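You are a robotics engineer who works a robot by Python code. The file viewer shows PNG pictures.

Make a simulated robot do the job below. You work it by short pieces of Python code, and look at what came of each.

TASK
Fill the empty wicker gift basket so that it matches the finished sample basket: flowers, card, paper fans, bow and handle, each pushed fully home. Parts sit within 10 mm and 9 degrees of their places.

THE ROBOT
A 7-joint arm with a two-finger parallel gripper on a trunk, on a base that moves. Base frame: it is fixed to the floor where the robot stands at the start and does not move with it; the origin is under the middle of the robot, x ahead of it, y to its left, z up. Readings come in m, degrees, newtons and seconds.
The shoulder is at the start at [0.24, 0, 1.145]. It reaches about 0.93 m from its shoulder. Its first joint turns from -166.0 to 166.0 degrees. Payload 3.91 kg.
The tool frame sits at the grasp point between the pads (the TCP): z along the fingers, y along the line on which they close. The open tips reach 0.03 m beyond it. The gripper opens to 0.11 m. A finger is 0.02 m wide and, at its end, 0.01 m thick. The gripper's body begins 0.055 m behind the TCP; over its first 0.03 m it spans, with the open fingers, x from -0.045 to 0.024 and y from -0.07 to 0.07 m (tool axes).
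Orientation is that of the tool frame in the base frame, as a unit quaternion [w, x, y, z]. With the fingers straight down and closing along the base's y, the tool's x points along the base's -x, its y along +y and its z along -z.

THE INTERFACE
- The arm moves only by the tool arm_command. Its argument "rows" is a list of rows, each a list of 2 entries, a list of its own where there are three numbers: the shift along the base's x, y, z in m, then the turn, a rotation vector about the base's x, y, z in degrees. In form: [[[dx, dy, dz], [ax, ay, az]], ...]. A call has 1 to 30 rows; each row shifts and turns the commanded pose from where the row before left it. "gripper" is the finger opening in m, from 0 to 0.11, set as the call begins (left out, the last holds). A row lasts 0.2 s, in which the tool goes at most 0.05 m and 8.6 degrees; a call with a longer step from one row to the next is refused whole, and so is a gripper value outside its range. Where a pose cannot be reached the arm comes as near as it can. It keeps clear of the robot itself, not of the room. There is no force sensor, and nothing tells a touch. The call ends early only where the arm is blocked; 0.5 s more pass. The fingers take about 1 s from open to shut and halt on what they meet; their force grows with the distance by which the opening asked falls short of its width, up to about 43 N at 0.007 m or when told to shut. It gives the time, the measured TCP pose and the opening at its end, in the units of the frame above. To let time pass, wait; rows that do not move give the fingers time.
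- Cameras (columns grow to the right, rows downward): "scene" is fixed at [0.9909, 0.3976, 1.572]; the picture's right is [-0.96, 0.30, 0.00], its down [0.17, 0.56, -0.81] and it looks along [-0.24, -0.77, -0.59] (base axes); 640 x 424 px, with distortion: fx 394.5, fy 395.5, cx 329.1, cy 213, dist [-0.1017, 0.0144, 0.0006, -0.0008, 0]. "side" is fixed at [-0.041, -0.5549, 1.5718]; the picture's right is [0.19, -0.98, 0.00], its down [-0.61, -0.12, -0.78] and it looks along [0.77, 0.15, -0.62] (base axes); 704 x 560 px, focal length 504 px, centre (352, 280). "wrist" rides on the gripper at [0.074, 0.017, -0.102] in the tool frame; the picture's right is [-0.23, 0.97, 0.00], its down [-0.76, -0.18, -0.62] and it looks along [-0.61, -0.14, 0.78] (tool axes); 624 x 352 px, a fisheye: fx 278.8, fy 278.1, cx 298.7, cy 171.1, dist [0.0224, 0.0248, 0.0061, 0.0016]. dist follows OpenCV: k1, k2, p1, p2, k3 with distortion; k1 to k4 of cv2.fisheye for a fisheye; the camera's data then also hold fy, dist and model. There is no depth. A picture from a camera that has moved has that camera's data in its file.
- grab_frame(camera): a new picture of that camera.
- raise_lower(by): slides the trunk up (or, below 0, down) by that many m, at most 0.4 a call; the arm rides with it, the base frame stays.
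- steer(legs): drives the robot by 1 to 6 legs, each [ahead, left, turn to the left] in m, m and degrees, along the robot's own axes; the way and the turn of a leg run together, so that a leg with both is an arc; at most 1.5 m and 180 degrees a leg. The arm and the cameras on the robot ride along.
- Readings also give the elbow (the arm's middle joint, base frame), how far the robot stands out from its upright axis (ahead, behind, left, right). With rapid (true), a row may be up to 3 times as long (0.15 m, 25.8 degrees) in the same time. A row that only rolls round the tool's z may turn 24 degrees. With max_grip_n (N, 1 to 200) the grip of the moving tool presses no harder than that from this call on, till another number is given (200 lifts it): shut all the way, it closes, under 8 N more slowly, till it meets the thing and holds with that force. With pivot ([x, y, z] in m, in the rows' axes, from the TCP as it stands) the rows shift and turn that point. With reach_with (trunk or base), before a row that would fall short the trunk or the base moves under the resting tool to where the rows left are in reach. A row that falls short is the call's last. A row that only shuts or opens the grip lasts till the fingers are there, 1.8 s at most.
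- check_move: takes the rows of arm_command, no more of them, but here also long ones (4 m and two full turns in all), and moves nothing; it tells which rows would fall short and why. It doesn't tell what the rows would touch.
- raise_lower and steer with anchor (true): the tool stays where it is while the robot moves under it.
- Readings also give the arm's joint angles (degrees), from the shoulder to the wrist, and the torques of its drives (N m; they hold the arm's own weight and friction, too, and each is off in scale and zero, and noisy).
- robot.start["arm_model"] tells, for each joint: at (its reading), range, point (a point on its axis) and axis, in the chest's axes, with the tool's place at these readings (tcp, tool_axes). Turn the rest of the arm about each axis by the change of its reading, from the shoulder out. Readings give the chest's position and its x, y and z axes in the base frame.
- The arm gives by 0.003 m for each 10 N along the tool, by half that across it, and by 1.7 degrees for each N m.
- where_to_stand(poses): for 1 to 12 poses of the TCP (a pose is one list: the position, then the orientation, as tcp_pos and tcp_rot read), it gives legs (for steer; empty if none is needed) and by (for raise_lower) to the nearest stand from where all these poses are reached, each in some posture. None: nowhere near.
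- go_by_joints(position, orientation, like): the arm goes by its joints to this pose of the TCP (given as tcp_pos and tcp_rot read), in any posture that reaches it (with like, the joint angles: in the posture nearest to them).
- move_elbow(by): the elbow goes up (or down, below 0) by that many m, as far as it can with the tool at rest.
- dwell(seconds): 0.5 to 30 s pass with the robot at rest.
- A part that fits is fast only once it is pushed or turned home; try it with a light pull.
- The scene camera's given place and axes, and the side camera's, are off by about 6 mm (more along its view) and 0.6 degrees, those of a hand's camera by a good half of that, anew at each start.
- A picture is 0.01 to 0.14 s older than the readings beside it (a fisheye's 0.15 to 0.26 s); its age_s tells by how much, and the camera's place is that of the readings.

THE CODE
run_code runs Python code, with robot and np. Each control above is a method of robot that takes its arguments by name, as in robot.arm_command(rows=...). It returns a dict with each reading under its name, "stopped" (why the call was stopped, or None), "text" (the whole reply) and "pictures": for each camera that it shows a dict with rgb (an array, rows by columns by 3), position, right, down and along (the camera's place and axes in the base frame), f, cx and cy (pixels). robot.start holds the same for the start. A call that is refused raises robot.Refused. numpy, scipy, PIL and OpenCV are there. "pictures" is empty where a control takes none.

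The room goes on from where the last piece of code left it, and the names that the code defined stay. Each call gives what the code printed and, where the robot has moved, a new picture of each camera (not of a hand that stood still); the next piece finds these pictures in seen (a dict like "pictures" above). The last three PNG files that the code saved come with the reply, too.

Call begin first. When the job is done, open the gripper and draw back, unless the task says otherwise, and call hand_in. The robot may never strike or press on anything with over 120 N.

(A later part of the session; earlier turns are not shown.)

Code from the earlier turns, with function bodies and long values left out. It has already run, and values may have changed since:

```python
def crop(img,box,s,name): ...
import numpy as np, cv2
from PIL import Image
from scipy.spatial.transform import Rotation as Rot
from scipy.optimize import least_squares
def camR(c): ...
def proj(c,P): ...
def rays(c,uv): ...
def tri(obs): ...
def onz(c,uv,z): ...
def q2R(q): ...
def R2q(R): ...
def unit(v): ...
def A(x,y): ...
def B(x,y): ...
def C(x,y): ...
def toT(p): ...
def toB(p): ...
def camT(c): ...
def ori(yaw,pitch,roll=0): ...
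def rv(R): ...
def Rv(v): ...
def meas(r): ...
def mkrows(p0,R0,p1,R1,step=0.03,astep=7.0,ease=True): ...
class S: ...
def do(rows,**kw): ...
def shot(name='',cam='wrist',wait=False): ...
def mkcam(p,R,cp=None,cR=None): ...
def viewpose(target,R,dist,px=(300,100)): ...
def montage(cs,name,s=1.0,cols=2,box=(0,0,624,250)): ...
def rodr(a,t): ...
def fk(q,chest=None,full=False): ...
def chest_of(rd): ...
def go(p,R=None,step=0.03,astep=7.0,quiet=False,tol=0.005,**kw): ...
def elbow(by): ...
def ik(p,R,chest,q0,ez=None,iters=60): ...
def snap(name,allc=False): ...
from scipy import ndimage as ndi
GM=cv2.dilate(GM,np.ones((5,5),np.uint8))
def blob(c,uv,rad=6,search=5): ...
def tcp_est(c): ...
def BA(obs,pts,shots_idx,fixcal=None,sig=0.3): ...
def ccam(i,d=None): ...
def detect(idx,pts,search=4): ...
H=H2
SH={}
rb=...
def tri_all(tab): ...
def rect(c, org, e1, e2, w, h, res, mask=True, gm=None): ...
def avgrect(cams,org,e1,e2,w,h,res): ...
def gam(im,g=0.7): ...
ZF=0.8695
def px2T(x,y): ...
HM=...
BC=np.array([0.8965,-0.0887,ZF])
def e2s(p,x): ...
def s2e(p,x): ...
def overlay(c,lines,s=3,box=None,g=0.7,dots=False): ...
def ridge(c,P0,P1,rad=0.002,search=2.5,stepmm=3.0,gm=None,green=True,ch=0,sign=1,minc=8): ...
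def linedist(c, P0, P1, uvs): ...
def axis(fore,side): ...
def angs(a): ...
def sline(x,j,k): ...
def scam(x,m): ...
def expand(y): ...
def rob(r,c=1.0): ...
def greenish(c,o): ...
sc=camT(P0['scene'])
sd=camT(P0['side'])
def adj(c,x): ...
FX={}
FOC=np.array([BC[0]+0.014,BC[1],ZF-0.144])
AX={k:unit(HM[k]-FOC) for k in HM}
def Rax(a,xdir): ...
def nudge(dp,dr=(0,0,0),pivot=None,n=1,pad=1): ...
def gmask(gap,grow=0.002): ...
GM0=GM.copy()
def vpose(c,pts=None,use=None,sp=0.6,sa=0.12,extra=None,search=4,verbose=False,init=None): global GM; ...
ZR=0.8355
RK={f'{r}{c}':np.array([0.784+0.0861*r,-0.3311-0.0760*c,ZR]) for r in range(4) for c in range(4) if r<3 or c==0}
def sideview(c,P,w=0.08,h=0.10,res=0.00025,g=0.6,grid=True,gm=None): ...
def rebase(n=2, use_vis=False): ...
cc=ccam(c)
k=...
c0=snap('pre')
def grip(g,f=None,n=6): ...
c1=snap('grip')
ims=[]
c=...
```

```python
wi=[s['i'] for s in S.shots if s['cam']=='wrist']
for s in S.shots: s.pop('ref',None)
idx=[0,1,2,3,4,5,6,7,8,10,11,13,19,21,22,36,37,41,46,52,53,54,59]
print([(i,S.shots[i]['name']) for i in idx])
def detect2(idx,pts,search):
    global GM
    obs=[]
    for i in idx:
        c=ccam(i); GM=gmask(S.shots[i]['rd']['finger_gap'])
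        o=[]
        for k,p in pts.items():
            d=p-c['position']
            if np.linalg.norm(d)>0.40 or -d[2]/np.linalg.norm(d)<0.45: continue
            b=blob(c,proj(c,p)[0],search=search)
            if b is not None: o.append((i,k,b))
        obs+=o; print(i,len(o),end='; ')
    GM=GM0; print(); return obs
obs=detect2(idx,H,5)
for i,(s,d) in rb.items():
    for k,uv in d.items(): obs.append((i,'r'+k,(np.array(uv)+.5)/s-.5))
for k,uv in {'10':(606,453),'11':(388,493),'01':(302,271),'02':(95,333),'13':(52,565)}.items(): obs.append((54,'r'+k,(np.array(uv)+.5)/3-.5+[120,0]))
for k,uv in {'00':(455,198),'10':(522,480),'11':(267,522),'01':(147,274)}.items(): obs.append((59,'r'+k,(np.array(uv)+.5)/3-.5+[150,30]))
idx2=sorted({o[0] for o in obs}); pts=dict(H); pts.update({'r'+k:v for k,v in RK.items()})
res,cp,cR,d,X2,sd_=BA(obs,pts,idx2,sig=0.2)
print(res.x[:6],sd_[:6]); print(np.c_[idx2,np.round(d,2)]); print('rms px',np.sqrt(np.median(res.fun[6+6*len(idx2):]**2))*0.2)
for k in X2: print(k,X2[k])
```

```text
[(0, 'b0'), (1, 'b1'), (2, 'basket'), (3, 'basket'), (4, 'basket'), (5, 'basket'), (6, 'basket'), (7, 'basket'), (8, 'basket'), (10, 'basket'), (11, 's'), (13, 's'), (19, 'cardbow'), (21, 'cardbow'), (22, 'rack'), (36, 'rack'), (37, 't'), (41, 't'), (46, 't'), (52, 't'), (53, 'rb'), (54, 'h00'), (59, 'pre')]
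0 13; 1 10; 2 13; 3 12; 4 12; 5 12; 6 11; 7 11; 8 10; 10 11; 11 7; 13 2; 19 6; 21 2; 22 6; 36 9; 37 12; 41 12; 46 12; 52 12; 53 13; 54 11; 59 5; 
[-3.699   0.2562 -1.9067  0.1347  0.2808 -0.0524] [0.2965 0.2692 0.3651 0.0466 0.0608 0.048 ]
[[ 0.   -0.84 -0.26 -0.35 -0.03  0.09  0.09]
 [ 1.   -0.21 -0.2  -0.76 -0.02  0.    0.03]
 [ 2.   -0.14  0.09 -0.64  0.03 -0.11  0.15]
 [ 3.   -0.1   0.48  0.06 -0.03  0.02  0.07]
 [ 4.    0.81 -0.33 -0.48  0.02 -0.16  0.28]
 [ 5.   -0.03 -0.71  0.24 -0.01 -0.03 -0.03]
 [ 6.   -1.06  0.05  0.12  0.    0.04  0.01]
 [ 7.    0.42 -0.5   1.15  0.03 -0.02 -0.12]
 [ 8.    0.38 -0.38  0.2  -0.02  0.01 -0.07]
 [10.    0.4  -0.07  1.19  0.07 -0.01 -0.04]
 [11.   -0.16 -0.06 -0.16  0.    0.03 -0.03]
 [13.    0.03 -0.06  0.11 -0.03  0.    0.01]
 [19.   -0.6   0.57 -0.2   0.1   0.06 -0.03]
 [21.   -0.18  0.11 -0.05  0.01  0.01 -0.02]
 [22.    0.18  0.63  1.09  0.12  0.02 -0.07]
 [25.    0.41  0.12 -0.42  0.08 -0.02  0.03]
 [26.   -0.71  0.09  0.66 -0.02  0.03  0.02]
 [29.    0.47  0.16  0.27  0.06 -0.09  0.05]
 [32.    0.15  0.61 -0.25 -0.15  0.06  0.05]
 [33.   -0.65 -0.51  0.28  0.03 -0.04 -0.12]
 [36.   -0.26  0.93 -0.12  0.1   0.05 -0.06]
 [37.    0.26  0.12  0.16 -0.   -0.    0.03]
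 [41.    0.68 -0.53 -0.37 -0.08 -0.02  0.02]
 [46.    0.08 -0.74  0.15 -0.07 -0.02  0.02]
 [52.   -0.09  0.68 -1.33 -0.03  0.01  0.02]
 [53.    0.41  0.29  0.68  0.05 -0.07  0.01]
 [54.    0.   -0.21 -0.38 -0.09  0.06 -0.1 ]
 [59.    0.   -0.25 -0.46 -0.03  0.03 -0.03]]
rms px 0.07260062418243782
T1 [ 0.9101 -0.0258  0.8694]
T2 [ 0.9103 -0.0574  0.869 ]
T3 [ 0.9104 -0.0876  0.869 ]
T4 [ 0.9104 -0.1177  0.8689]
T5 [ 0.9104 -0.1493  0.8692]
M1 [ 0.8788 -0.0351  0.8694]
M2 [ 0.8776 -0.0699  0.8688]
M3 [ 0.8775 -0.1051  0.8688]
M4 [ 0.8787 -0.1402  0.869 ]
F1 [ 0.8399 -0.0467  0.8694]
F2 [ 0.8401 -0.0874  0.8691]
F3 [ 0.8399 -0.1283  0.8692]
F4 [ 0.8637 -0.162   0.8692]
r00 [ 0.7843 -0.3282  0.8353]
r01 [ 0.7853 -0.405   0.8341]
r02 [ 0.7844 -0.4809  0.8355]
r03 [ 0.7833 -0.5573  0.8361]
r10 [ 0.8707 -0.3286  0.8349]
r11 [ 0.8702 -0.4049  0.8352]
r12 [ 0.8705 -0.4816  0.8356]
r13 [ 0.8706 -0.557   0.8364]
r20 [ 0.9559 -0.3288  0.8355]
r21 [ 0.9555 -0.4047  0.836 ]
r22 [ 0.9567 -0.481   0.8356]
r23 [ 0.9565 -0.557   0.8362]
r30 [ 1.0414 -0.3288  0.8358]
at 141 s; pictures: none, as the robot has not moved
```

```python
dH=np.mean([X2[k]-H[k] for k in H],0); print(dH)
H={k:X2[k] for k in H}; HM={k:v+dH for k,v in HM.items()}; BC=BC+dH; FOC=FOC+dH; ZF=ZF+dH[2]; CAL=[cp,cR]
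for j,i in enumerate(idx2):
    p,R=tcp_est(S.shots[i]); S.shots[i]['ref']=(p+d[j,:3]*1e-3,Rv(d[j,3:])@R)
RK={f'{r}{c}':np.array([0.7845+0.0857*r,-0.3287-0.0761*c,ZR]) for r in range(4) for c in range(4) if r<3 or c==0}
pg,Rg=vpose(S.shots[60],verbose=True); print(pg,(RK['00']-pg)@Rg)
go(S.p+[0,0.001,0.02],step=0.006)
c2=snap('lift')
go(S.p+[0,0,0.06],step=0.015)
c3=snap('lift',True)
montage([c2,c3],'a.png',4,cols=2,box=(220,30,400,210))
```

```text
[-0.0002  0.0003  0.0012]
holes ['T1', 'T2', 'T3', 'T4', 'M2', 'M3', 'M4', 'F2', 'F3', 'F4'] corr [-0.22  0.55 -0.17 -0.19  0.1  -0.21] rms 0.14
[ 0.7831 -0.3299  0.9041] [-0.0013  0.0015  0.0686]
at [ 0.7843 -0.3292  0.9271] err [0.3 0.3 2.1] [ 0.02 -0.11  0.18] gap 0.0481 q [-31.3, 89.2, 91.3, 106.5, 91.3, 88.9, 105.4] elb [0.66 0.   1.14]
at [ 0.7849 -0.33    0.9855] err [ 0.9 -0.5  0.5] [ 0.02 -0.11 -0.04] gap 0.0481 q [-31.2, 94.5, 85.1, 105.7, 84.5, 93.5, 105.7] elb [0.65 0.01 1.17]
at 145 s; pictures: scene, wrist, side, a.png
```

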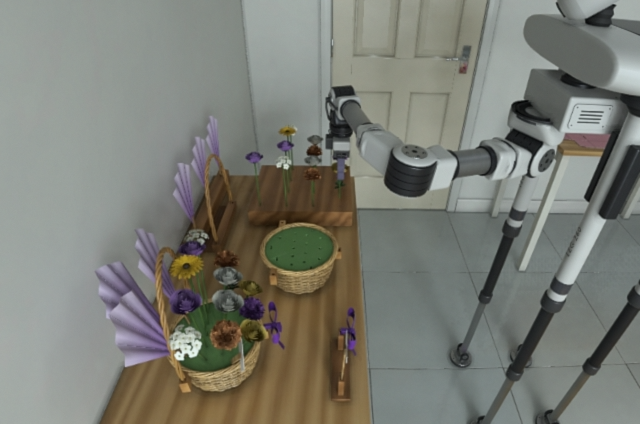

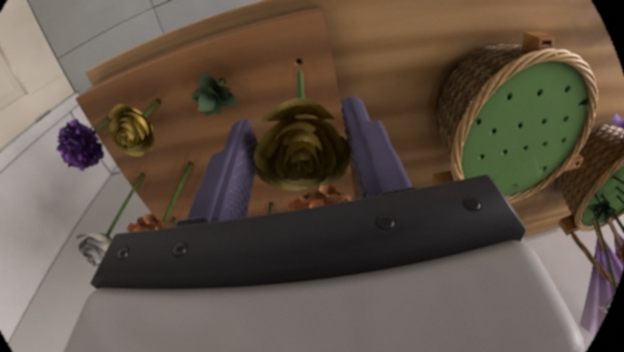

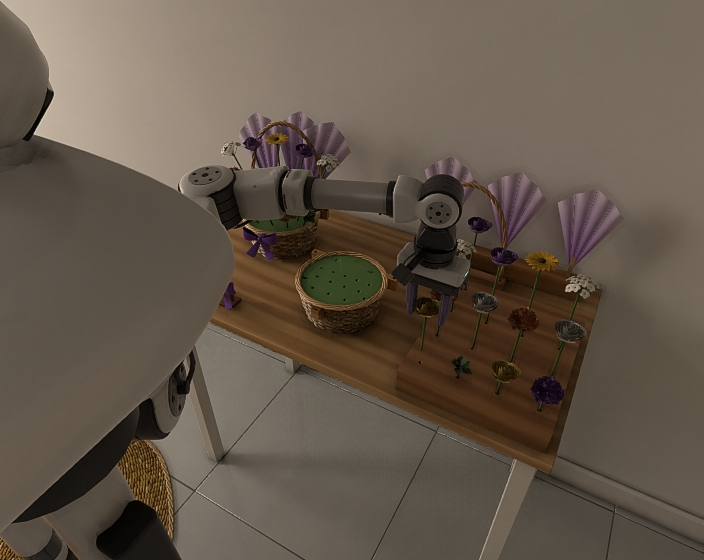

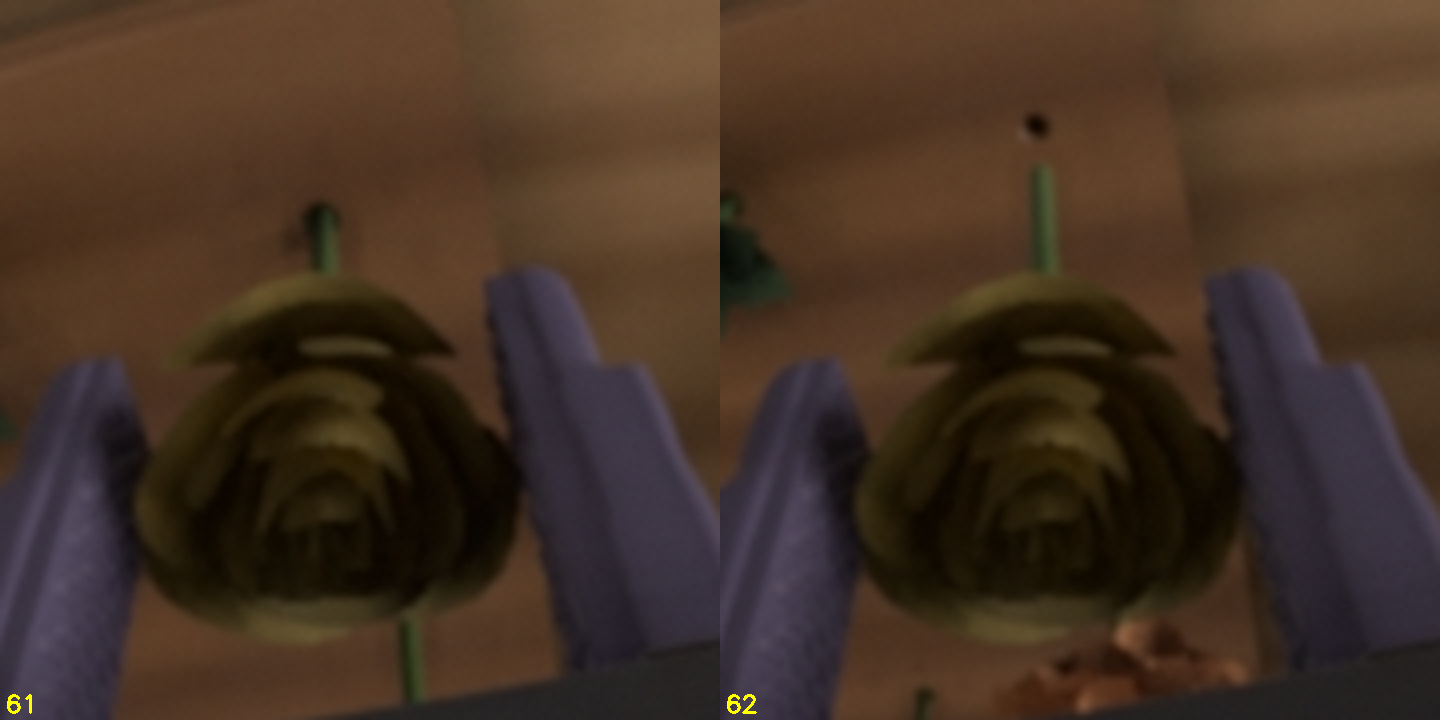

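```python
newsd=[RK['30'],RK['20'],RK['11'],RK['02'],RK['21']]
pts_sc=[(RK['30'],A(632,371)),(RK['20'],A(724,371)),(RK['10'],A(816,371)),(RK['00'],A(909,371)),(SH['T3']+dH,A(371,581)),(H['T1'],A(741,576)),(H['T2'],A(744,546)),(H['T3'],A(747,519)),(H['F1'],A(838,555)),(H['F2'],A(840,519)),(H['M1'],A(787,565)),(np.array([*RK['22'][:2],1.025]),A(726,106)),(SH['T2']+dH,A(368,705))]
pts_sd=[(RK['30'],C(342,598)),(RK['20'],C(288,685)),(RK['11'],C(369,836)),(RK['02'],C(469,1016)),(RK['21'],C(424,734)),(RK['00'],C(161,890)),(RK['03'],C(637,1082)),(SH['T3']+dH,B(570,218)),(H['T3'],B(876,837)),(H['T2'],B(825,819)),(H['F1'],B(731,889)),(H['F2'],B(802,916)),(H['F3'],B(877,944)),(H['M4'],B(938,905)),(H['T5'],B(986,876)),(H['M2'],B(812,862)),(np.array([*RK['22'][:2],1.025]),C(648,482))]
FXP={'scene':pts_sc,'side':pts_sd}
for n,c,pp in(('scene',sc,pts_sc),('side',sd,pts_sd)):
    Pw=np.array([a for a,b in pp]); uv=np.array([b for a,b in pp])
    r_=least_squares(lambda x:np.concatenate([x[:3]/8,x[3:]/0.6,rob((proj(adj(c,x),Pw)-uv).ravel()/0.3,2)]),np.zeros(6))
    FX[n]=adj(c,r_.x); FX[n]['cam']=n; print(n,r_.x); print(np.round(proj(FX[n],Pw)-uv,1).T)
def fcam(c):
    d=dict(FX[c['cam']]); d['rgb']=c['rgb']; d['i']=c['i']; return d
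def snap3(name):
    c=snap(name,True); return c,fcam(S.shots[-2]),fcam(S.shots[-1])
go([0.76,-0.30,1.03],ori(0,90,150))
go([0.70,-0.25,1.04],ori(0,90,90))
w,a,b=snap3('air')
p,R=tcp_est(w)
def toolview(c,p,R,zr=(-0.02,0.14),w=0.08,res=0.0002,g=0.6,marks=()):
    # picture of the plane through the tool's z axis that faces this camera
    z=R[:,2]; P=p+z*(zr[0]+zr[1])/2; e1=unit(np.cross(P-c['position'],-z))
    im,ok=rect(c,P,e1,z,w,zr[1]-zr[0],res); im=gam(im,g).copy()
    for zz in np.arange(np.ceil(zr[0]*100)/100,zr[1],0.01):
        yy=int((zz-zr[0])/res); cv2.line(im,(0,yy),(12,yy),(255,255,0),1); cv2.putText(im,'%d'%round(zz*1e3),(14,yy+4),0,0.4,(255,255,0),1)
        cv2.circle(im,(int(w/2/res),yy),1,(255,0,0),-1)
    cv2.putText(im,'e1 %.2f %.2f'%tuple((e1@R)[:2]),(im.shape[1]-130,14),0,0.45,(255,255,0),1)
    return im
Image.fromarray(np.hstack([toolview(c,p,R) for c in (ccam(w),a,b)])).save('a.png')
```

```text
scene [-12.682    7.7866  -4.329    0.4396  -0.36    -0.5787]
[[-0.4 -0.2  0.1  0.3  0.2 -0.   0.1  0.2  0.1 -0.  -0.6 -0.  -0.1]
 [-0.2 -0.1 -0.1  0.  -0.2 -0.3 -0.1 -0.1  0.2  0.   0.4  0.8  0.3]]
side [ 2.8632 -1.7401 -6.8035 -0.1694 -0.0873  0.0567]
[[-0.3 -0.2  0.2 -0.1 -0.1 -0.3  0.3  0.1  0.2  0.  -0.1  0.1 -0.2  0.  -0.   0.   2.2]
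 [-0.2 -0.1 -0.2 -0.2 -0.4  0.1  0.4  0.2  0.1  0.1 -0.1 -0.1 -0.1  0.2 -0.   0.1  0.6]]
at [ 0.7602 -0.2984  1.031 ] err [0.2 1.6 1. ] [ 0.05 -0.1   0.31] gap 0.0481 q [-36.9, 99.1, 80.9, 111.0, 78.4, 95.2, 75.1] elb [0.63 0.03 1.2 ]
at [ 0.701  -0.2514  1.0396] err [ 1.  -1.4 -0.4] [0.04 0.25 0.21] gap 0.0481 q [-49.3, 104.9, 79.5, 124.2, 71.6, 90.2, 14.4] elb [0.58 0.09 1.23]
at 150 s; pictures: scene, wrist, side, a.png
```

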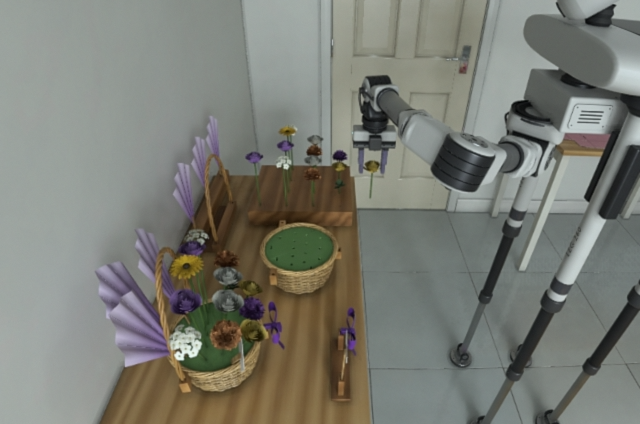

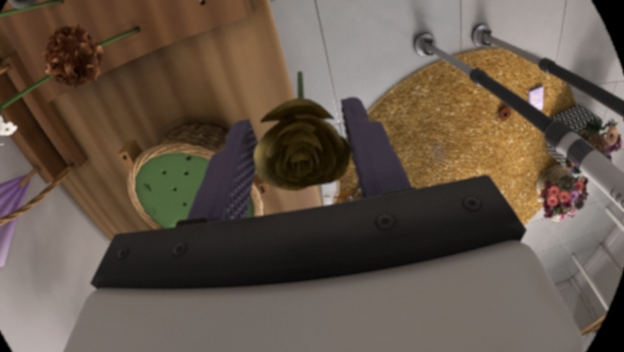

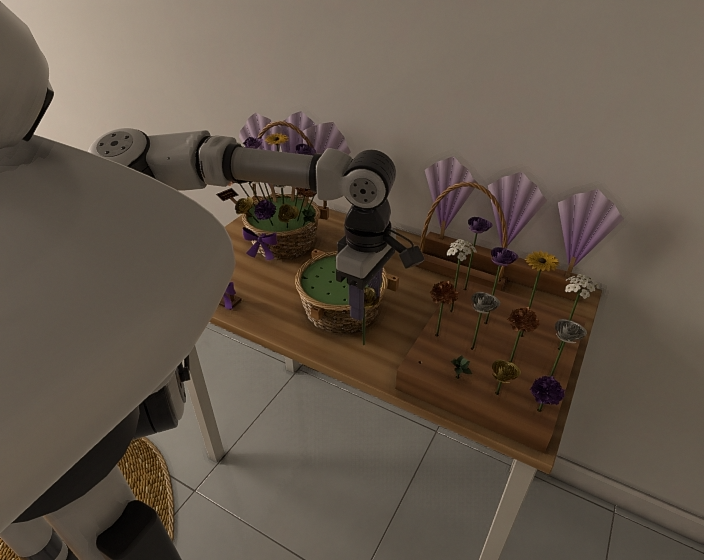

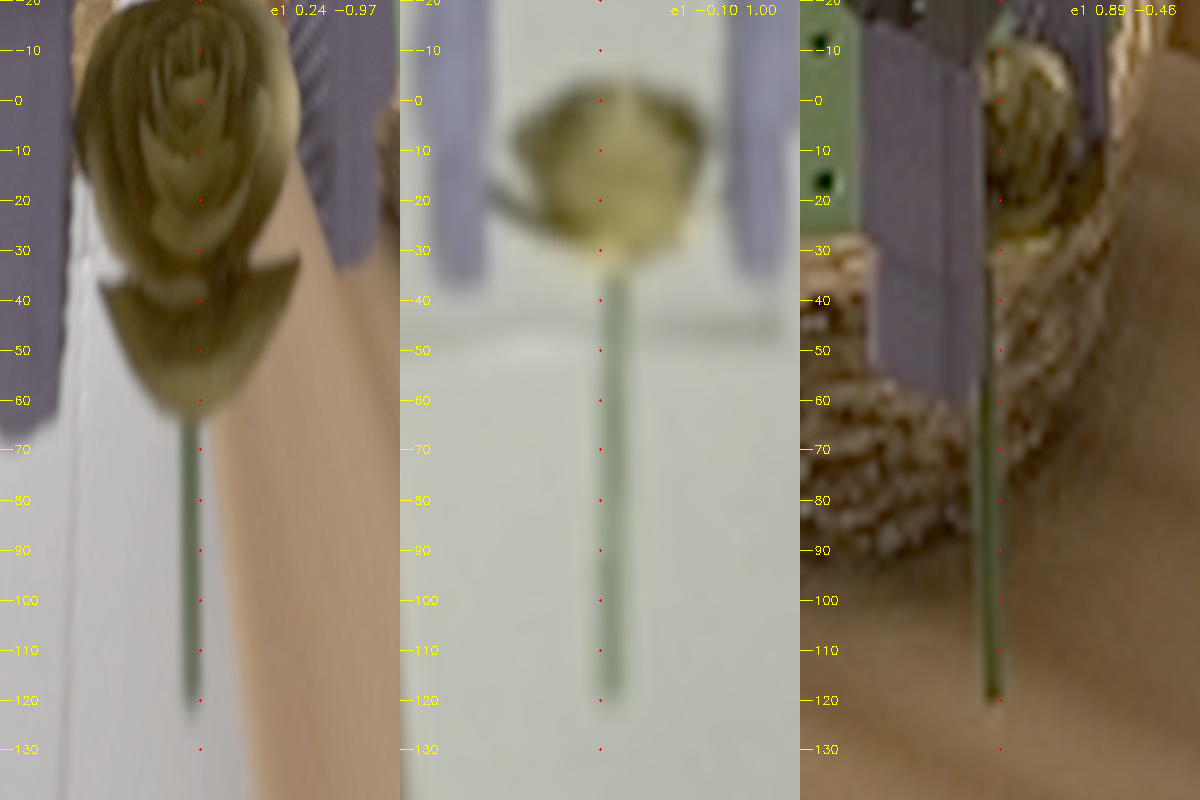

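```python
RS=0.0018
def tcam(w):
    c=mkcam(np.zeros(3),np.eye(3),*CAL); c['rgb']=w['rgb']; c['cam']='wrist'; return c
def endedge(c,P0,P1,ext=0.02):
    # place along the line P0->P1 where the stem ends (half contrast), as a 3D point on the line
    d=unit(P1-P0); s=np.arange(-ext-0.008,ext,0.0002); P=P1+s[:,None]*d; uv=proj(c,P)
    side=unit(np.cross(P1-c['position'],d)); img=c['rgb'].astype(np.float32)
    def samp(off):
        q=proj(c,P+side*off); return np.stack([ndi.map_coordinates(img[...,k],[q[:,1],q[:,0]],order=1,mode='nearest') for k in range(3)],1)
    dist=np.linalg.norm(P1-c['position']); o=RS+3.0*dist/c['f']
    con=(samp(0)+samp(0.0005)+samp(-0.0005))/3-(samp(o)+samp(-o))/2
    ref=con[:35].mean(0); t=con@ref/(ref@ref); t=ndi.gaussian_filter1d(t,3)
    j=35+np.argmax(t[35:]<0.5); return P[j],np.linalg.norm(ref),t
def inhand(w,others,Lz,z0,prior=(0,0,0,0),verbose=True):
    global GM
    c=tcam(w); GM=gmask(w['rd']['finger_gap']); p,R=w['ref'] if 'ref' in w else tcp_est(w)
    x=np.array(list(prior)+[0]*len(others),float)
    def line(x,za): 
        tip=np.array([x[0]*1e-3,x[1]*1e-3,Lz]); d=unit([np.tan(np.radians(x[2])),np.tan(np.radians(x[3])),1]); return tip-d*(Lz-za)/d[2],tip
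    for srch in (4,2,1.2):
        P0,P1=line(x,z0); ow=ridge(c,P0,P1-[0,0,0.006],RS,srch,1.5,green=False)
        uw=np.array([a[1] for a in ow]); E,con,_=endedge(c,P0,P1)
        oo=[]
        for j,o in enumerate(others):
            P0,P1=line(x,0.045); off=unit(np.cross(p-o['position'],R[:,2]))*x[4+j]*1e-3
            q=ridge(o,p+R@P0+off,p+R@(P1-[0,0,0.005])+off,RS,min(srch,2),2.5,green=False); oo.append(np.array([a[1] for a in q]))
        ray=unit(E-c['position'])
        def f(x):
            P0,P1=line(x,0.02); r=[rob(linedist(c,P0,P1,uw)/0.25)/2]
            e=c['position']+ray*(Lz-c['position'][2])/ray[2]; h=unit([c['position'][0]-P1[0],c['position'][1]-P1[1],0])
            r.append([((e-P1)@h-RS*0.85)/0.0003]); r.append([P0[0]/0.003,P0[1]/0.003,x[2]/1.5,x[3]/1.0])
            for j,o in enumerate(others):
                off=unit(np.cross(p-o['position'],R[:,2]))*x[4+j]*1e-3; r.append([x[4+j]/1.5])
                if len(oo[j])>3: r.append(rob(linedist(o,p+R@P0+off,p+R@P1+off,oo[j])/0.2)/1.5)
            return np.concatenate(r)
        x=least_squares(f,x).x
    GM=GM0
    P0,P1=line(x,0.02)
    if verbose: print('inhand tip',np.round(P1*1e3,2),'tilt',np.round(x[2:4],2),'head',np.round(P0[:2]*1e3,1),'offs',np.round(x[4:],1),'n',len(uw),[len(q) for q in oo],'contrast',round(con),'width',np.round(np.median([a[3] for a in ow]),1))
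    return P1,unit(P1-P0),x[:4]
TIP,DIR,IH=inhand(w,[a,b],0.119,0.07)
def align(a,xdir,DIR):
    R=Rax(a,xdir); v=np.cross(DIR,[0,0,1]); return R@Rot.from_rotvec(v).as_matrix()
def pose_for(k,h,xdir,TIP,DIR):
    R=align(AX[k],xdir,DIR); return HM[k]+AX[k]*h-R@TIP,R
k='F1'; XD=[0,-1,0]
p_,R_=pose_for(k,0.04,XD,TIP,DIR); print(p_)
go(p_,R_)
w=snap('hov'); p,R=vpose(w,verbose=True)
def tiperr(p,R,k,TIP,DIR):
    t=p+R@TIP-HM[k]; h=t@AX[k]; lat=t-h*AX[k]; ang=np.degrees(np.cross(R@DIR,-AX[k])); return h,lat,ang
h,lat,ang=tiperr(p,R,k,TIP,DIR); print(h,lat*1e3,ang)
def hview(w,k,TIP,DIR,s=8,half=35,g=0.6):
    c=ccam(w); p,R=w['ref'] if 'ref' in w else tcp_est(w); m=np.round(proj(c,HM[k])[0]).astype(int); m=np.maximum(m,half)
    e1=unit(np.cross(AX[k],[1,0,0])); ring=np.array([HM[k]+0.0042*np.array([np.cos(t),np.sin(t),0]) for t in np.arange(0,6.28,0.785)])
    return overlay(c,[ring,np.array([p+R@(TIP-DIR*t) for t in (0,0.02,0.04,0.06)])],s,(m[0]-half,m[1]-half,m[0]+half,m[1]+half),g)
Image.fromarray(hview(w,k,TIP,DIR,10,45)).save('a.png')
```

```text
inhand tip [ -1.11   1.37 119.  ] tilt [ 0.67 -0.39] head [-2.3  2. ] offs [-0.8  0.1] n 28 [27, 19] contrast 150 width 3.8
[ 0.7739 -0.0109  1.0106]
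at [ 0.7767 -0.0086  1.0098] err [ 2.8  2.2 -0.8] [ 0.25  0.32 -0.04] gap 0.0481 q [-87.4, 85.8, 80.1, 122.0, 90.6, 72.3, 59.3] elb [0.38 0.21 1.12]
holes ['T1', 'T2', 'T3', 'M1', 'M2', 'M3', 'F1', 'F2'] corr [-0.22  0.27  0.43  0.03 -0.04 -0.09] rms 0.13
0.038970079783726894 [ 1.1742  2.2629 -0.0666] [-0.2262 -0.2049 -0.0526]
at 153 s; pictures: scene, wrist, side, a.png
```

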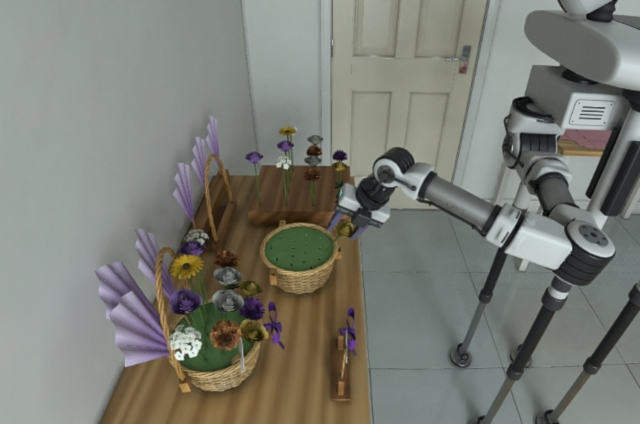

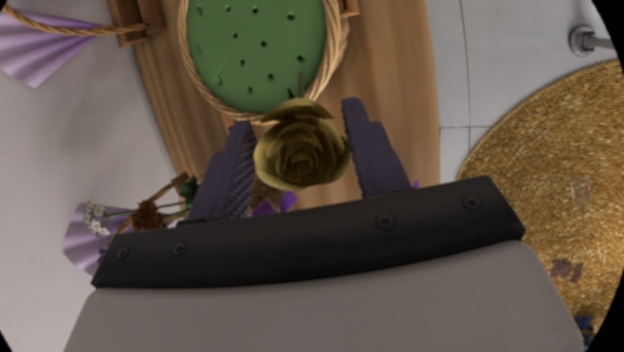

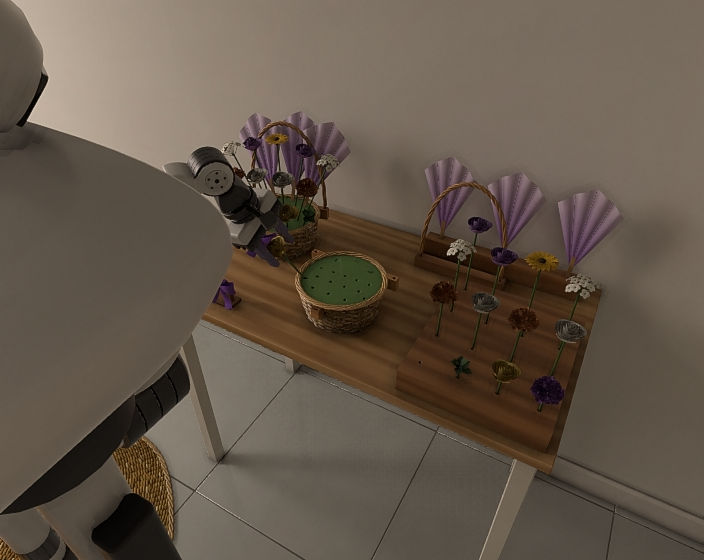

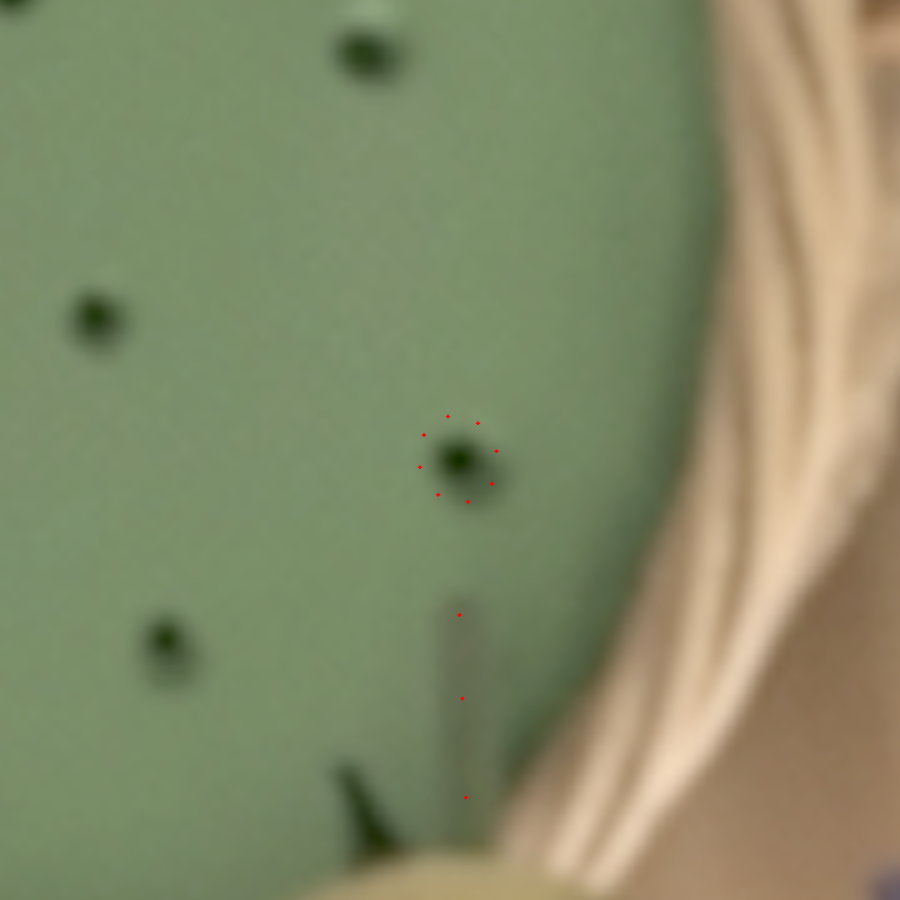

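```python
FREE=set(H)
def servo(k,h,TIP,DIR,tol=0.0005,n=5,use=None):
    for it in range(n):
        w=snap('servo'); p,R=vpose(w,use=(FREE-{k}) if use is None else use)
        hh,lat,ang=tiperr(p,R,k,TIP,DIR); print(' h %.1f lat'%(hh*1e3),np.round(lat@R*1e3,2)[:2],'ang',np.round(ang@R,2)[:2],'nh',w['nh'])
        if np.linalg.norm(lat)<tol and abs(hh-h)<0.0015 and np.linalg.norm(ang)<0.5: break
        if it==n-1: break
        dr=ang*0.8 if np.linalg.norm(ang)>0.35 else np.zeros(3)
        dp=-lat*0.85+AX[k]*(h-hh)*(abs(hh-h)>0.001)
        dp=dp-(Rv(dr)-np.eye(3))@(R@TIP)
        nudge(dp,dr,n=max(1,int(np.linalg.norm(dp)/0.004)+1))
    S.p,S.R=p,R
    return w,hh,lat
nudge(-lat)
go(S.p-AX[k]*0.028,step=0.008)
w,hh,lat=servo(k,0.005,TIP,DIR)
Image.fromarray(hview(w,k,TIP,DIR,12,30)).save('a.png')
```

```text
at [ 0.7872 -0.0196  0.9859] err [ 1.3 -1.9 -0.3] [ 0.34  0.25 -0.01] gap 0.0481 q [-85.4, 84.5, 83.2, 121.5, 94.1, 70.4, 58.0] elb [0.39 0.2  1.11]
 h 11.6 lat [ 1.3  -0.24] ang [0.28 0.24] nh 8
 h 4.3 lat [-0.53  0.18] ang [-0.08 -0.03] nh 8
 h 5.4 lat [-0.34 -0.17] ang [-0.12 -0.03] nh 8
at 158 s; pictures: scene, wrist, side, a.png
```

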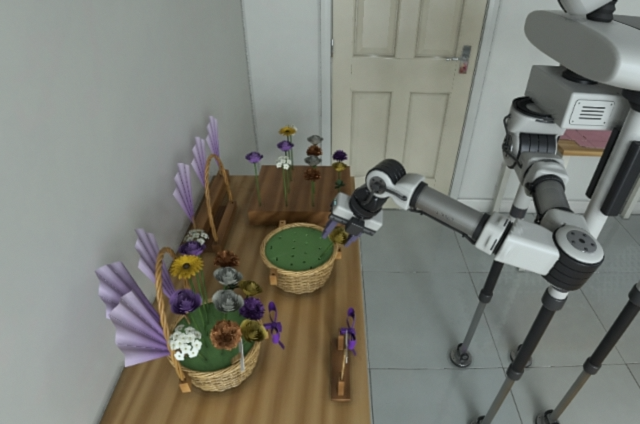

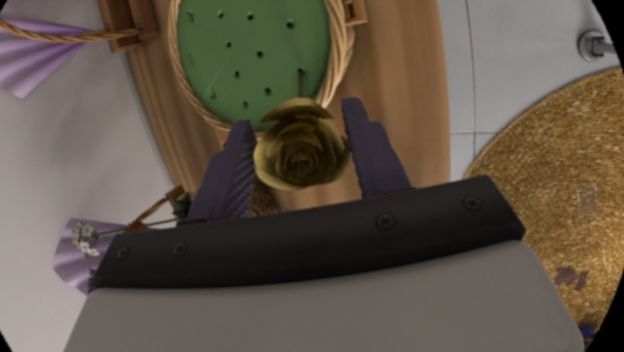

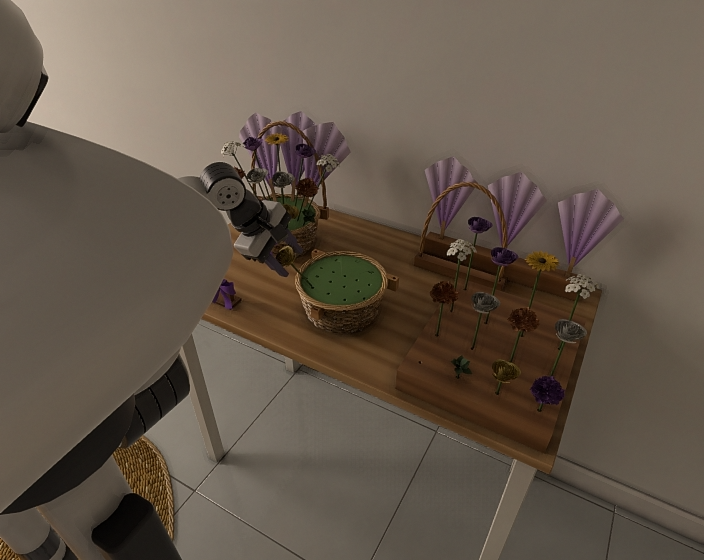

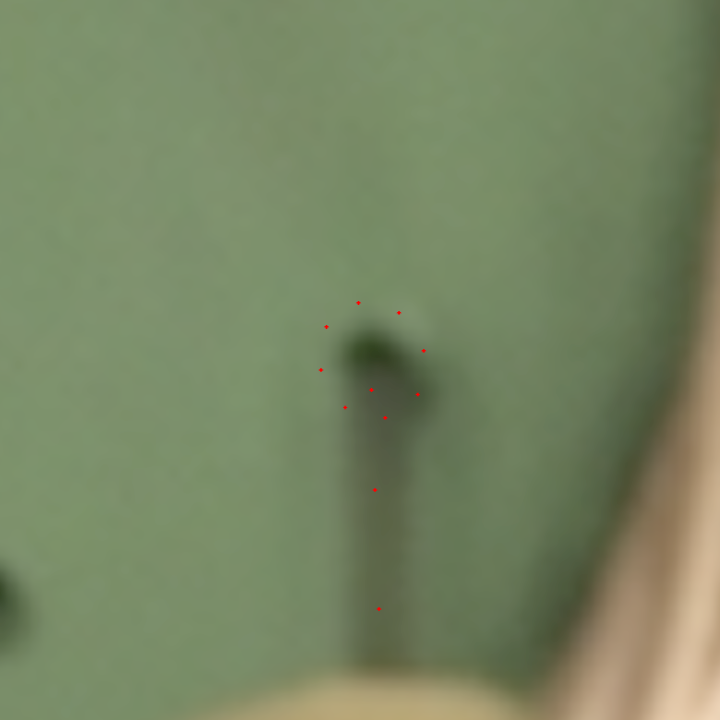

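```python
def slip(w0,w1,box=(275,115,330,175)):
    x0,y0,x1,y1=box
    a=w0['rgb'][y0:y1,x0:x1].astype(np.float32).mean(2); b=w1['rgb'][y0-12:y1+22,x0-12:x1+12].astype(np.float32).mean(2)
    a=cv2.resize(a,None,fx=4,fy=4,interpolation=cv2.INTER_CUBIC); b=cv2.resize(b,None,fx=4,fy=4,interpolation=cv2.INTER_CUBIC)
    m=cv2.matchTemplate(b,a,cv2.TM_CCOEFF_NORMED); j,i=np.unravel_index(m.argmax(),m.shape); return np.array([i/4-12,j/4-12]),float(m.max())
def feed(k,d,TIP,DIR,w0,corr=True,use=None):
    n=max(1,int(np.ceil(abs(d)/0.003)))
    nudge(-AX[k]*d+S.lat,n=n); S.hc-=d; S.lat=np.zeros(3)
    w=snap('feed'); p,R=vpose(w,use=(FREE-{k}) if use is None else use); hh,lat,ang=tiperr(p,R,k,TIP,DIR)
    sl,q=slip(w0,w); pr,Rr=tcp_est(w)
    print(' cmd %.1f h %.1f (read %.1f) lat'%(S.hc*1e3,hh*1e3,tiperr(pr,Rr,k,TIP,DIR)[0]*1e3),np.round(lat@R*1e3,2)[:2],'vis-read',np.round((p-pr)*1e3,1),'ang',np.round(ang@R,2)[:2],'slip',sl,round(q,2),'nh',w['nh'],'gap',w['rd']['finger_gap'],'tq',w['rd']['joint torques'])
    if corr and np.linalg.norm(lat)>0.0006: S.lat=-lat*0.5
    S.p,S.R=p,R
    return w,hh,sl
S.hc=hh; S.lat=np.zeros(3); w0=w; print(w['rd']['joint torques'])
ws=[]
for d in (0.008,0.005):
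    w,hh,sl=feed(k,d,TIP,DIR,w0); ws.append(w)
Image.fromarray(np.hstack([hview(w,k,TIP,DIR,10,35) for w in ws])).save('a.png')
```

```text
[-0.67, 14.8, -7.56, -0.64, -0.05, -0.5, -0.04]
 cmd -2.6 h -2.2 (read -2.0) lat [ 1.04 -0.42] vis-read [ 0.1 -0.8  0. ] ang [-0.03 -0.02] slip [0. 0.] 1.0 nh 7 gap 0.0481 tq [0.12, 14.87, -6.98, -0.23, -0.02, -0.5, -0.06]
 cmd -7.6 h -7.5 (read -7.8) lat [0.78 0.79] vis-read [0.1 0.1 0.3] ang [-0.12 -0.05] slip [0. 0.] 0.99 nh 7 gap 0.0479 tq [-0.47, 14.38, -7.45, -0.3, -0.14, -0.36, 0.04]
at 161 s; pictures: scene, wrist, side, a.png
```

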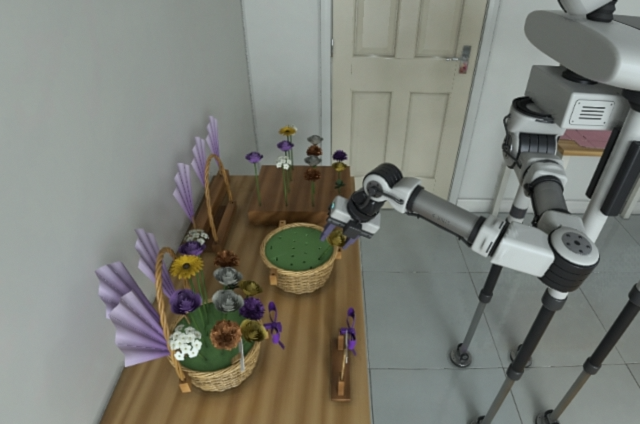

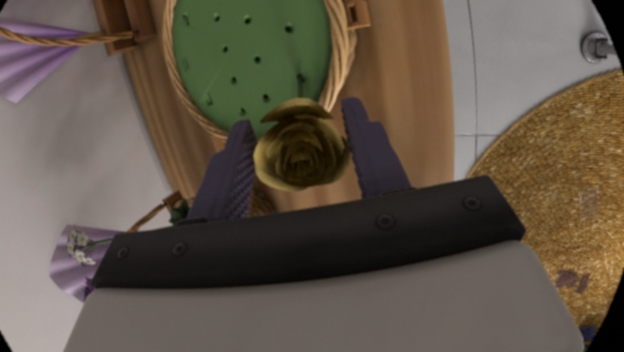

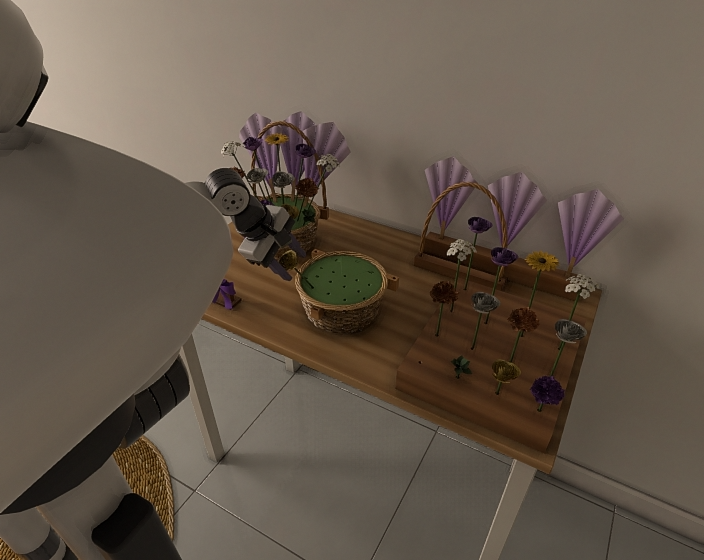

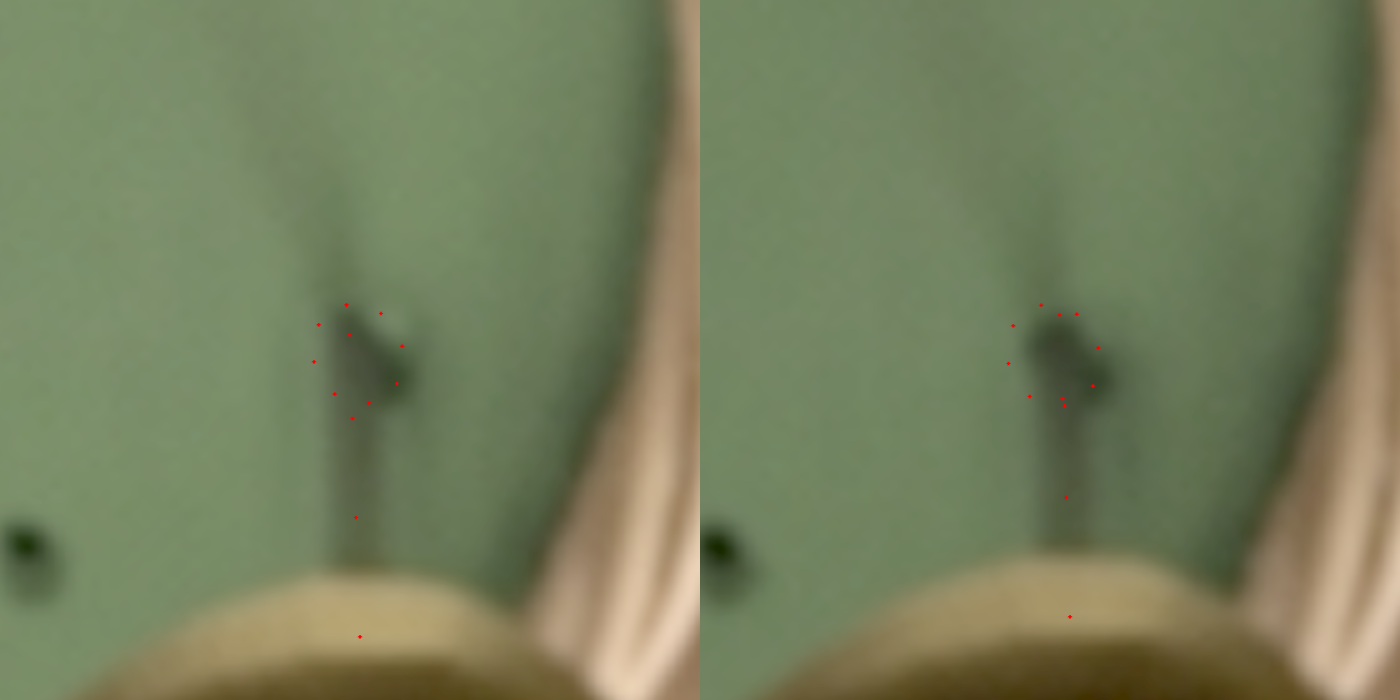

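```python
for d in (0.008,0.008,0.006,0.003,0.003,0.002,0.002):
    w,hh,sl=feed(k,d,TIP,DIR,w0); ws.append(w)
    if np.abs(sl).max()>1.5 or hh-S.hc>0.003: break
Image.fromarray(np.hstack([hview(w,k,TIP,DIR,6,50) for w in ws[-2:]])).save('a.png')
```

```text
cmd -15.6 h -15.2 (read -15.0) lat [1.18 0.3 ] vis-read [ 0.4 -0.4 -0. ] ang [-0.04 -0.04] slip [0. 0.] 0.98 nh 7 gap 0.0479 tq [-0.57, 14.99, -7.94, 0.09, -0.12, -0.48, 0.04]
 cmd -23.6 h -24.7 (read -25.2) lat [-0.54  0.04] vis-read [-0.5 -0.4  0.5] ang [-0.13  0.02] slip [0. 0.] 0.96 nh 7 gap 0.0479 tq [-0.62, 15.25, -7.5, 0.02, -0.05, -0.44, -0.07]
 cmd -29.6 h -30.1 (read -30.2) lat [-0.86  0.19] vis-read [ 1.2 -0.   0.7] ang [-0.08 -0.01] slip [-0.25  0.25] 0.96 nh 7 gap 0.0479 tq [-0.8, 15.21, -7.59, 0.51, -0.08, -0.47, -0.03]
 cmd -32.6 h -33.8 (read -34.2) lat [-0.23 -0.12] vis-read [-0.1  0.1  0.5] ang [-0.08 -0.03] slip [0.   0.25] 0.98 nh 7 gap 0.0479 tq [-0.59, 15.19, -7.62, 0.38, -0.07, -0.46, 0.0]
 cmd -35.6 h -36.5 (read -35.9) lat [ 0.16 -0.14] vis-read [-0.  -0.1 -0.6] ang [-0.09 -0.04] slip [0.   0.25] 0.98 nh 7 gap 0.0479 tq [-0.75, 15.07, -7.88, 0.43, -0.09, -0.43, 0.0]
 cmd -37.6 h -37.4 (read -37.2) lat [-0.29  0.21] vis-read [ 0.  -0.2 -0.3] ang [-0.17  0.  ] slip [0.   0.25] 0.98 nh 7 gap 0.0479 tq [-0.74, 14.67, -7.11, 0.57, -0.03, -0.38, -0.02]
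 cmd -39.6 h -37.1 (read -37.2) lat [-0.51  0.3 ] vis-read [-0.2 -0.  -0. ] ang [-0.06  0.04] slip [0.  0.5] 0.98 nh 7 gap 0.0479 tq [0.4, 14.42, -6.34, 0.08, -0.09, -0.58, 0.02]
at 170 s; pictures: scene, wrist, side, a.png
```

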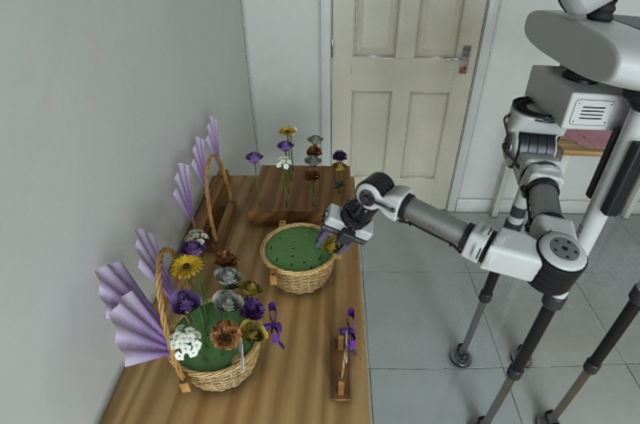

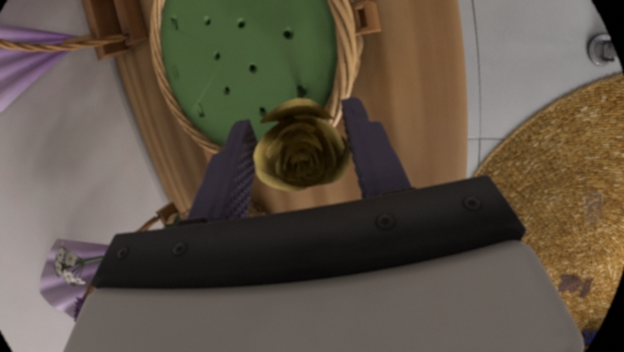

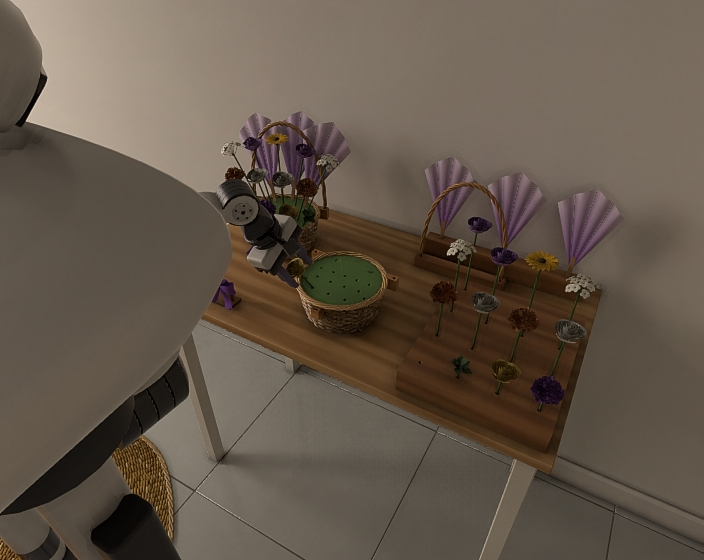

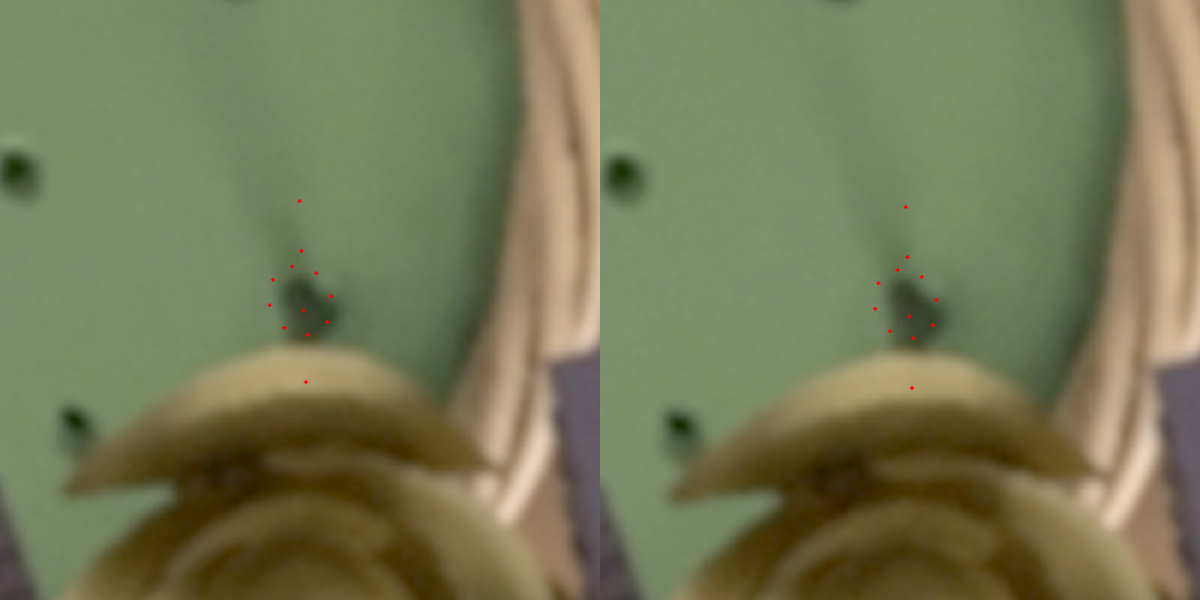

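```python
for d in (0.002,0.002,0.002):
    w,hh,sl=feed(k,d,TIP,DIR,w0); ws.append(w)
    if np.abs(sl).max()>2.5 or hh-S.hc>0.006: break
```

```text
cmd -41.6 h -37.3 (read -37.5) lat [0.06 0.11] vis-read [-0.2  0.3  0.1] ang [-0.02  0.08] slip [0.  0.5] 0.98 nh 7 gap 0.0479 tq [1.43, 13.92, -5.64, 0.13, -0.06, -0.75, -0.01]
 cmd -43.6 h -37.4 (read -37.4) lat [-1.21  0.35] vis-read [-0.3 -0.1 -0. ] ang [-0.1   0.24] slip [0.  1.5] 0.97 nh 7 gap 0.0479 tq [1.9, 12.24, -4.15, 0.22, -0.23, -0.72, -0.02]
at 172 s; pictures: scene, wrist, side
```

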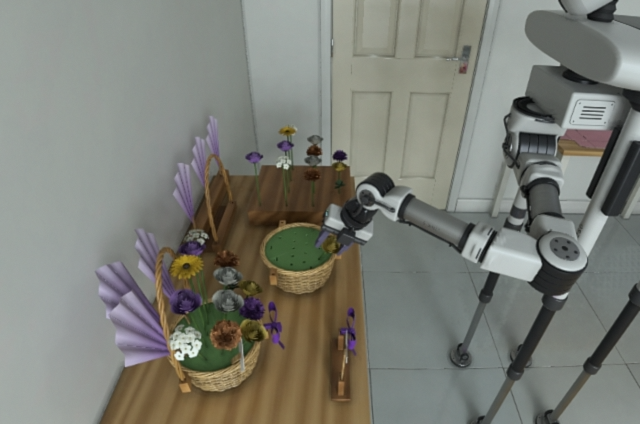

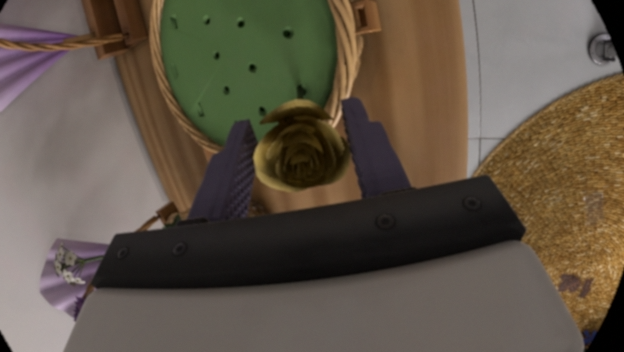

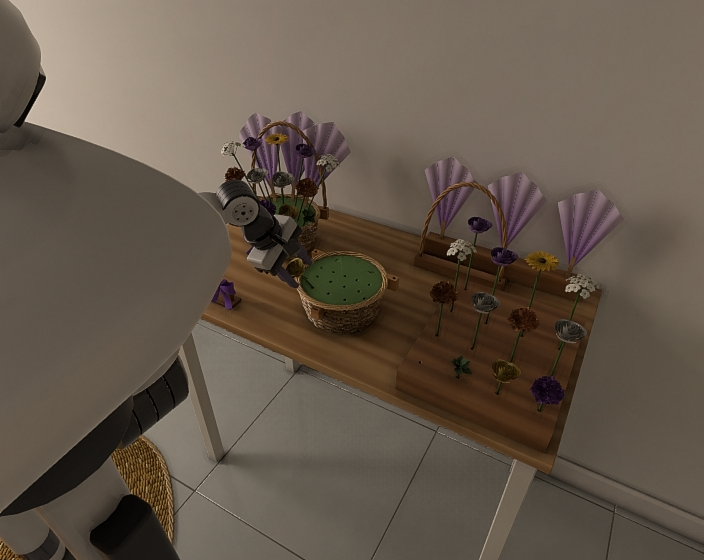

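```python
def force(rd,rd0):
    p,R,pts,axs=fk(rd['joint angles'],chest_of(rd),True); J=np.cross(axs,p-pts)
    dt=np.array(rd['joint torques'])-np.array(rd0['joint torques'])
    return np.linalg.lstsq(J,dt,rcond=None)[0]
wfree=ws[-5]
for q in ws[-6:]: F=force(q['rd'],wfree['rd']); print(np.round(F,1),round(F@AX[k],1))
for d in (-0.006,-0.002,-0.002,-0.001):
    w,hh,sl=feed(k,d,TIP,DIR,w0); ws.append(w); F=force(w['rd'],wfree['rd']); print('   F',np.round(F,1),round(F@AX[k],1))
    if F@AX[k]>6: break
```

```text
[ 0.3 -0.1 -0.5] -0.6
[0. 0. 0.] 0.0
[-0.2 -0.3 -1.6] -1.3
[ 3.  -1.4 -4.2] -5.3
[ 5.1 -2.8 -6.3] -8.3
[  6.1  -4.2 -10.4] -12.7
 cmd -37.6 h -37.4 (read -37.9) lat [-0.16 -0.07] vis-read [-0.  -0.9  0.9] ang [-0.05 -0.09] slip [-0.25  1.5 ] 0.98 nh 7 gap 0.0479 tq [-0.64, 14.75, -7.75, 0.35, -0.01, -0.51, 0.04]
   F [ 0.7 -0.2 -0.7] -0.9
 cmd -35.6 h -35.6 (read -35.7) lat [0.27 0.28] vis-read [0.4 0.2 0.2] ang [-0.03 -0.02] slip [-0.25  1.5 ] 0.98 nh 7 gap 0.0479 tq [-0.45, 15.19, -7.66, 0.11, -0.01, -0.44, 0.04]
   F [ 1.2 -0.  -0.8] -1.2
 cmd -33.6 h -34.2 (read -34.1) lat [-0.3   0.07] vis-read [-0.2  0.2 -0.2] ang [ 0.09 -0.03] slip [-0.25  1.5 ] 0.98 nh 7 gap 0.0479 tq [-0.38, 15.51, -8.18, -0.12, -0.03, -0.43, 0.03]
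   F [1.8 0.2 0.1] -0.6
 cmd -32.6 h -33.1 (read -33.9) lat [-0.13  0.38] vis-read [-0.6 -0.1  0.6] ang [ 0.02 -0.04] slip [-0.25  1.5 ] 0.96 nh 7 gap 0.0479 tq [-0.47, 15.04, -7.6, 0.39, -0.07, -0.46, -0.02]
   F [ 0.6 -0.3 -0.7] -0.9
at 176 s; pictures: scene, wrist, side
```

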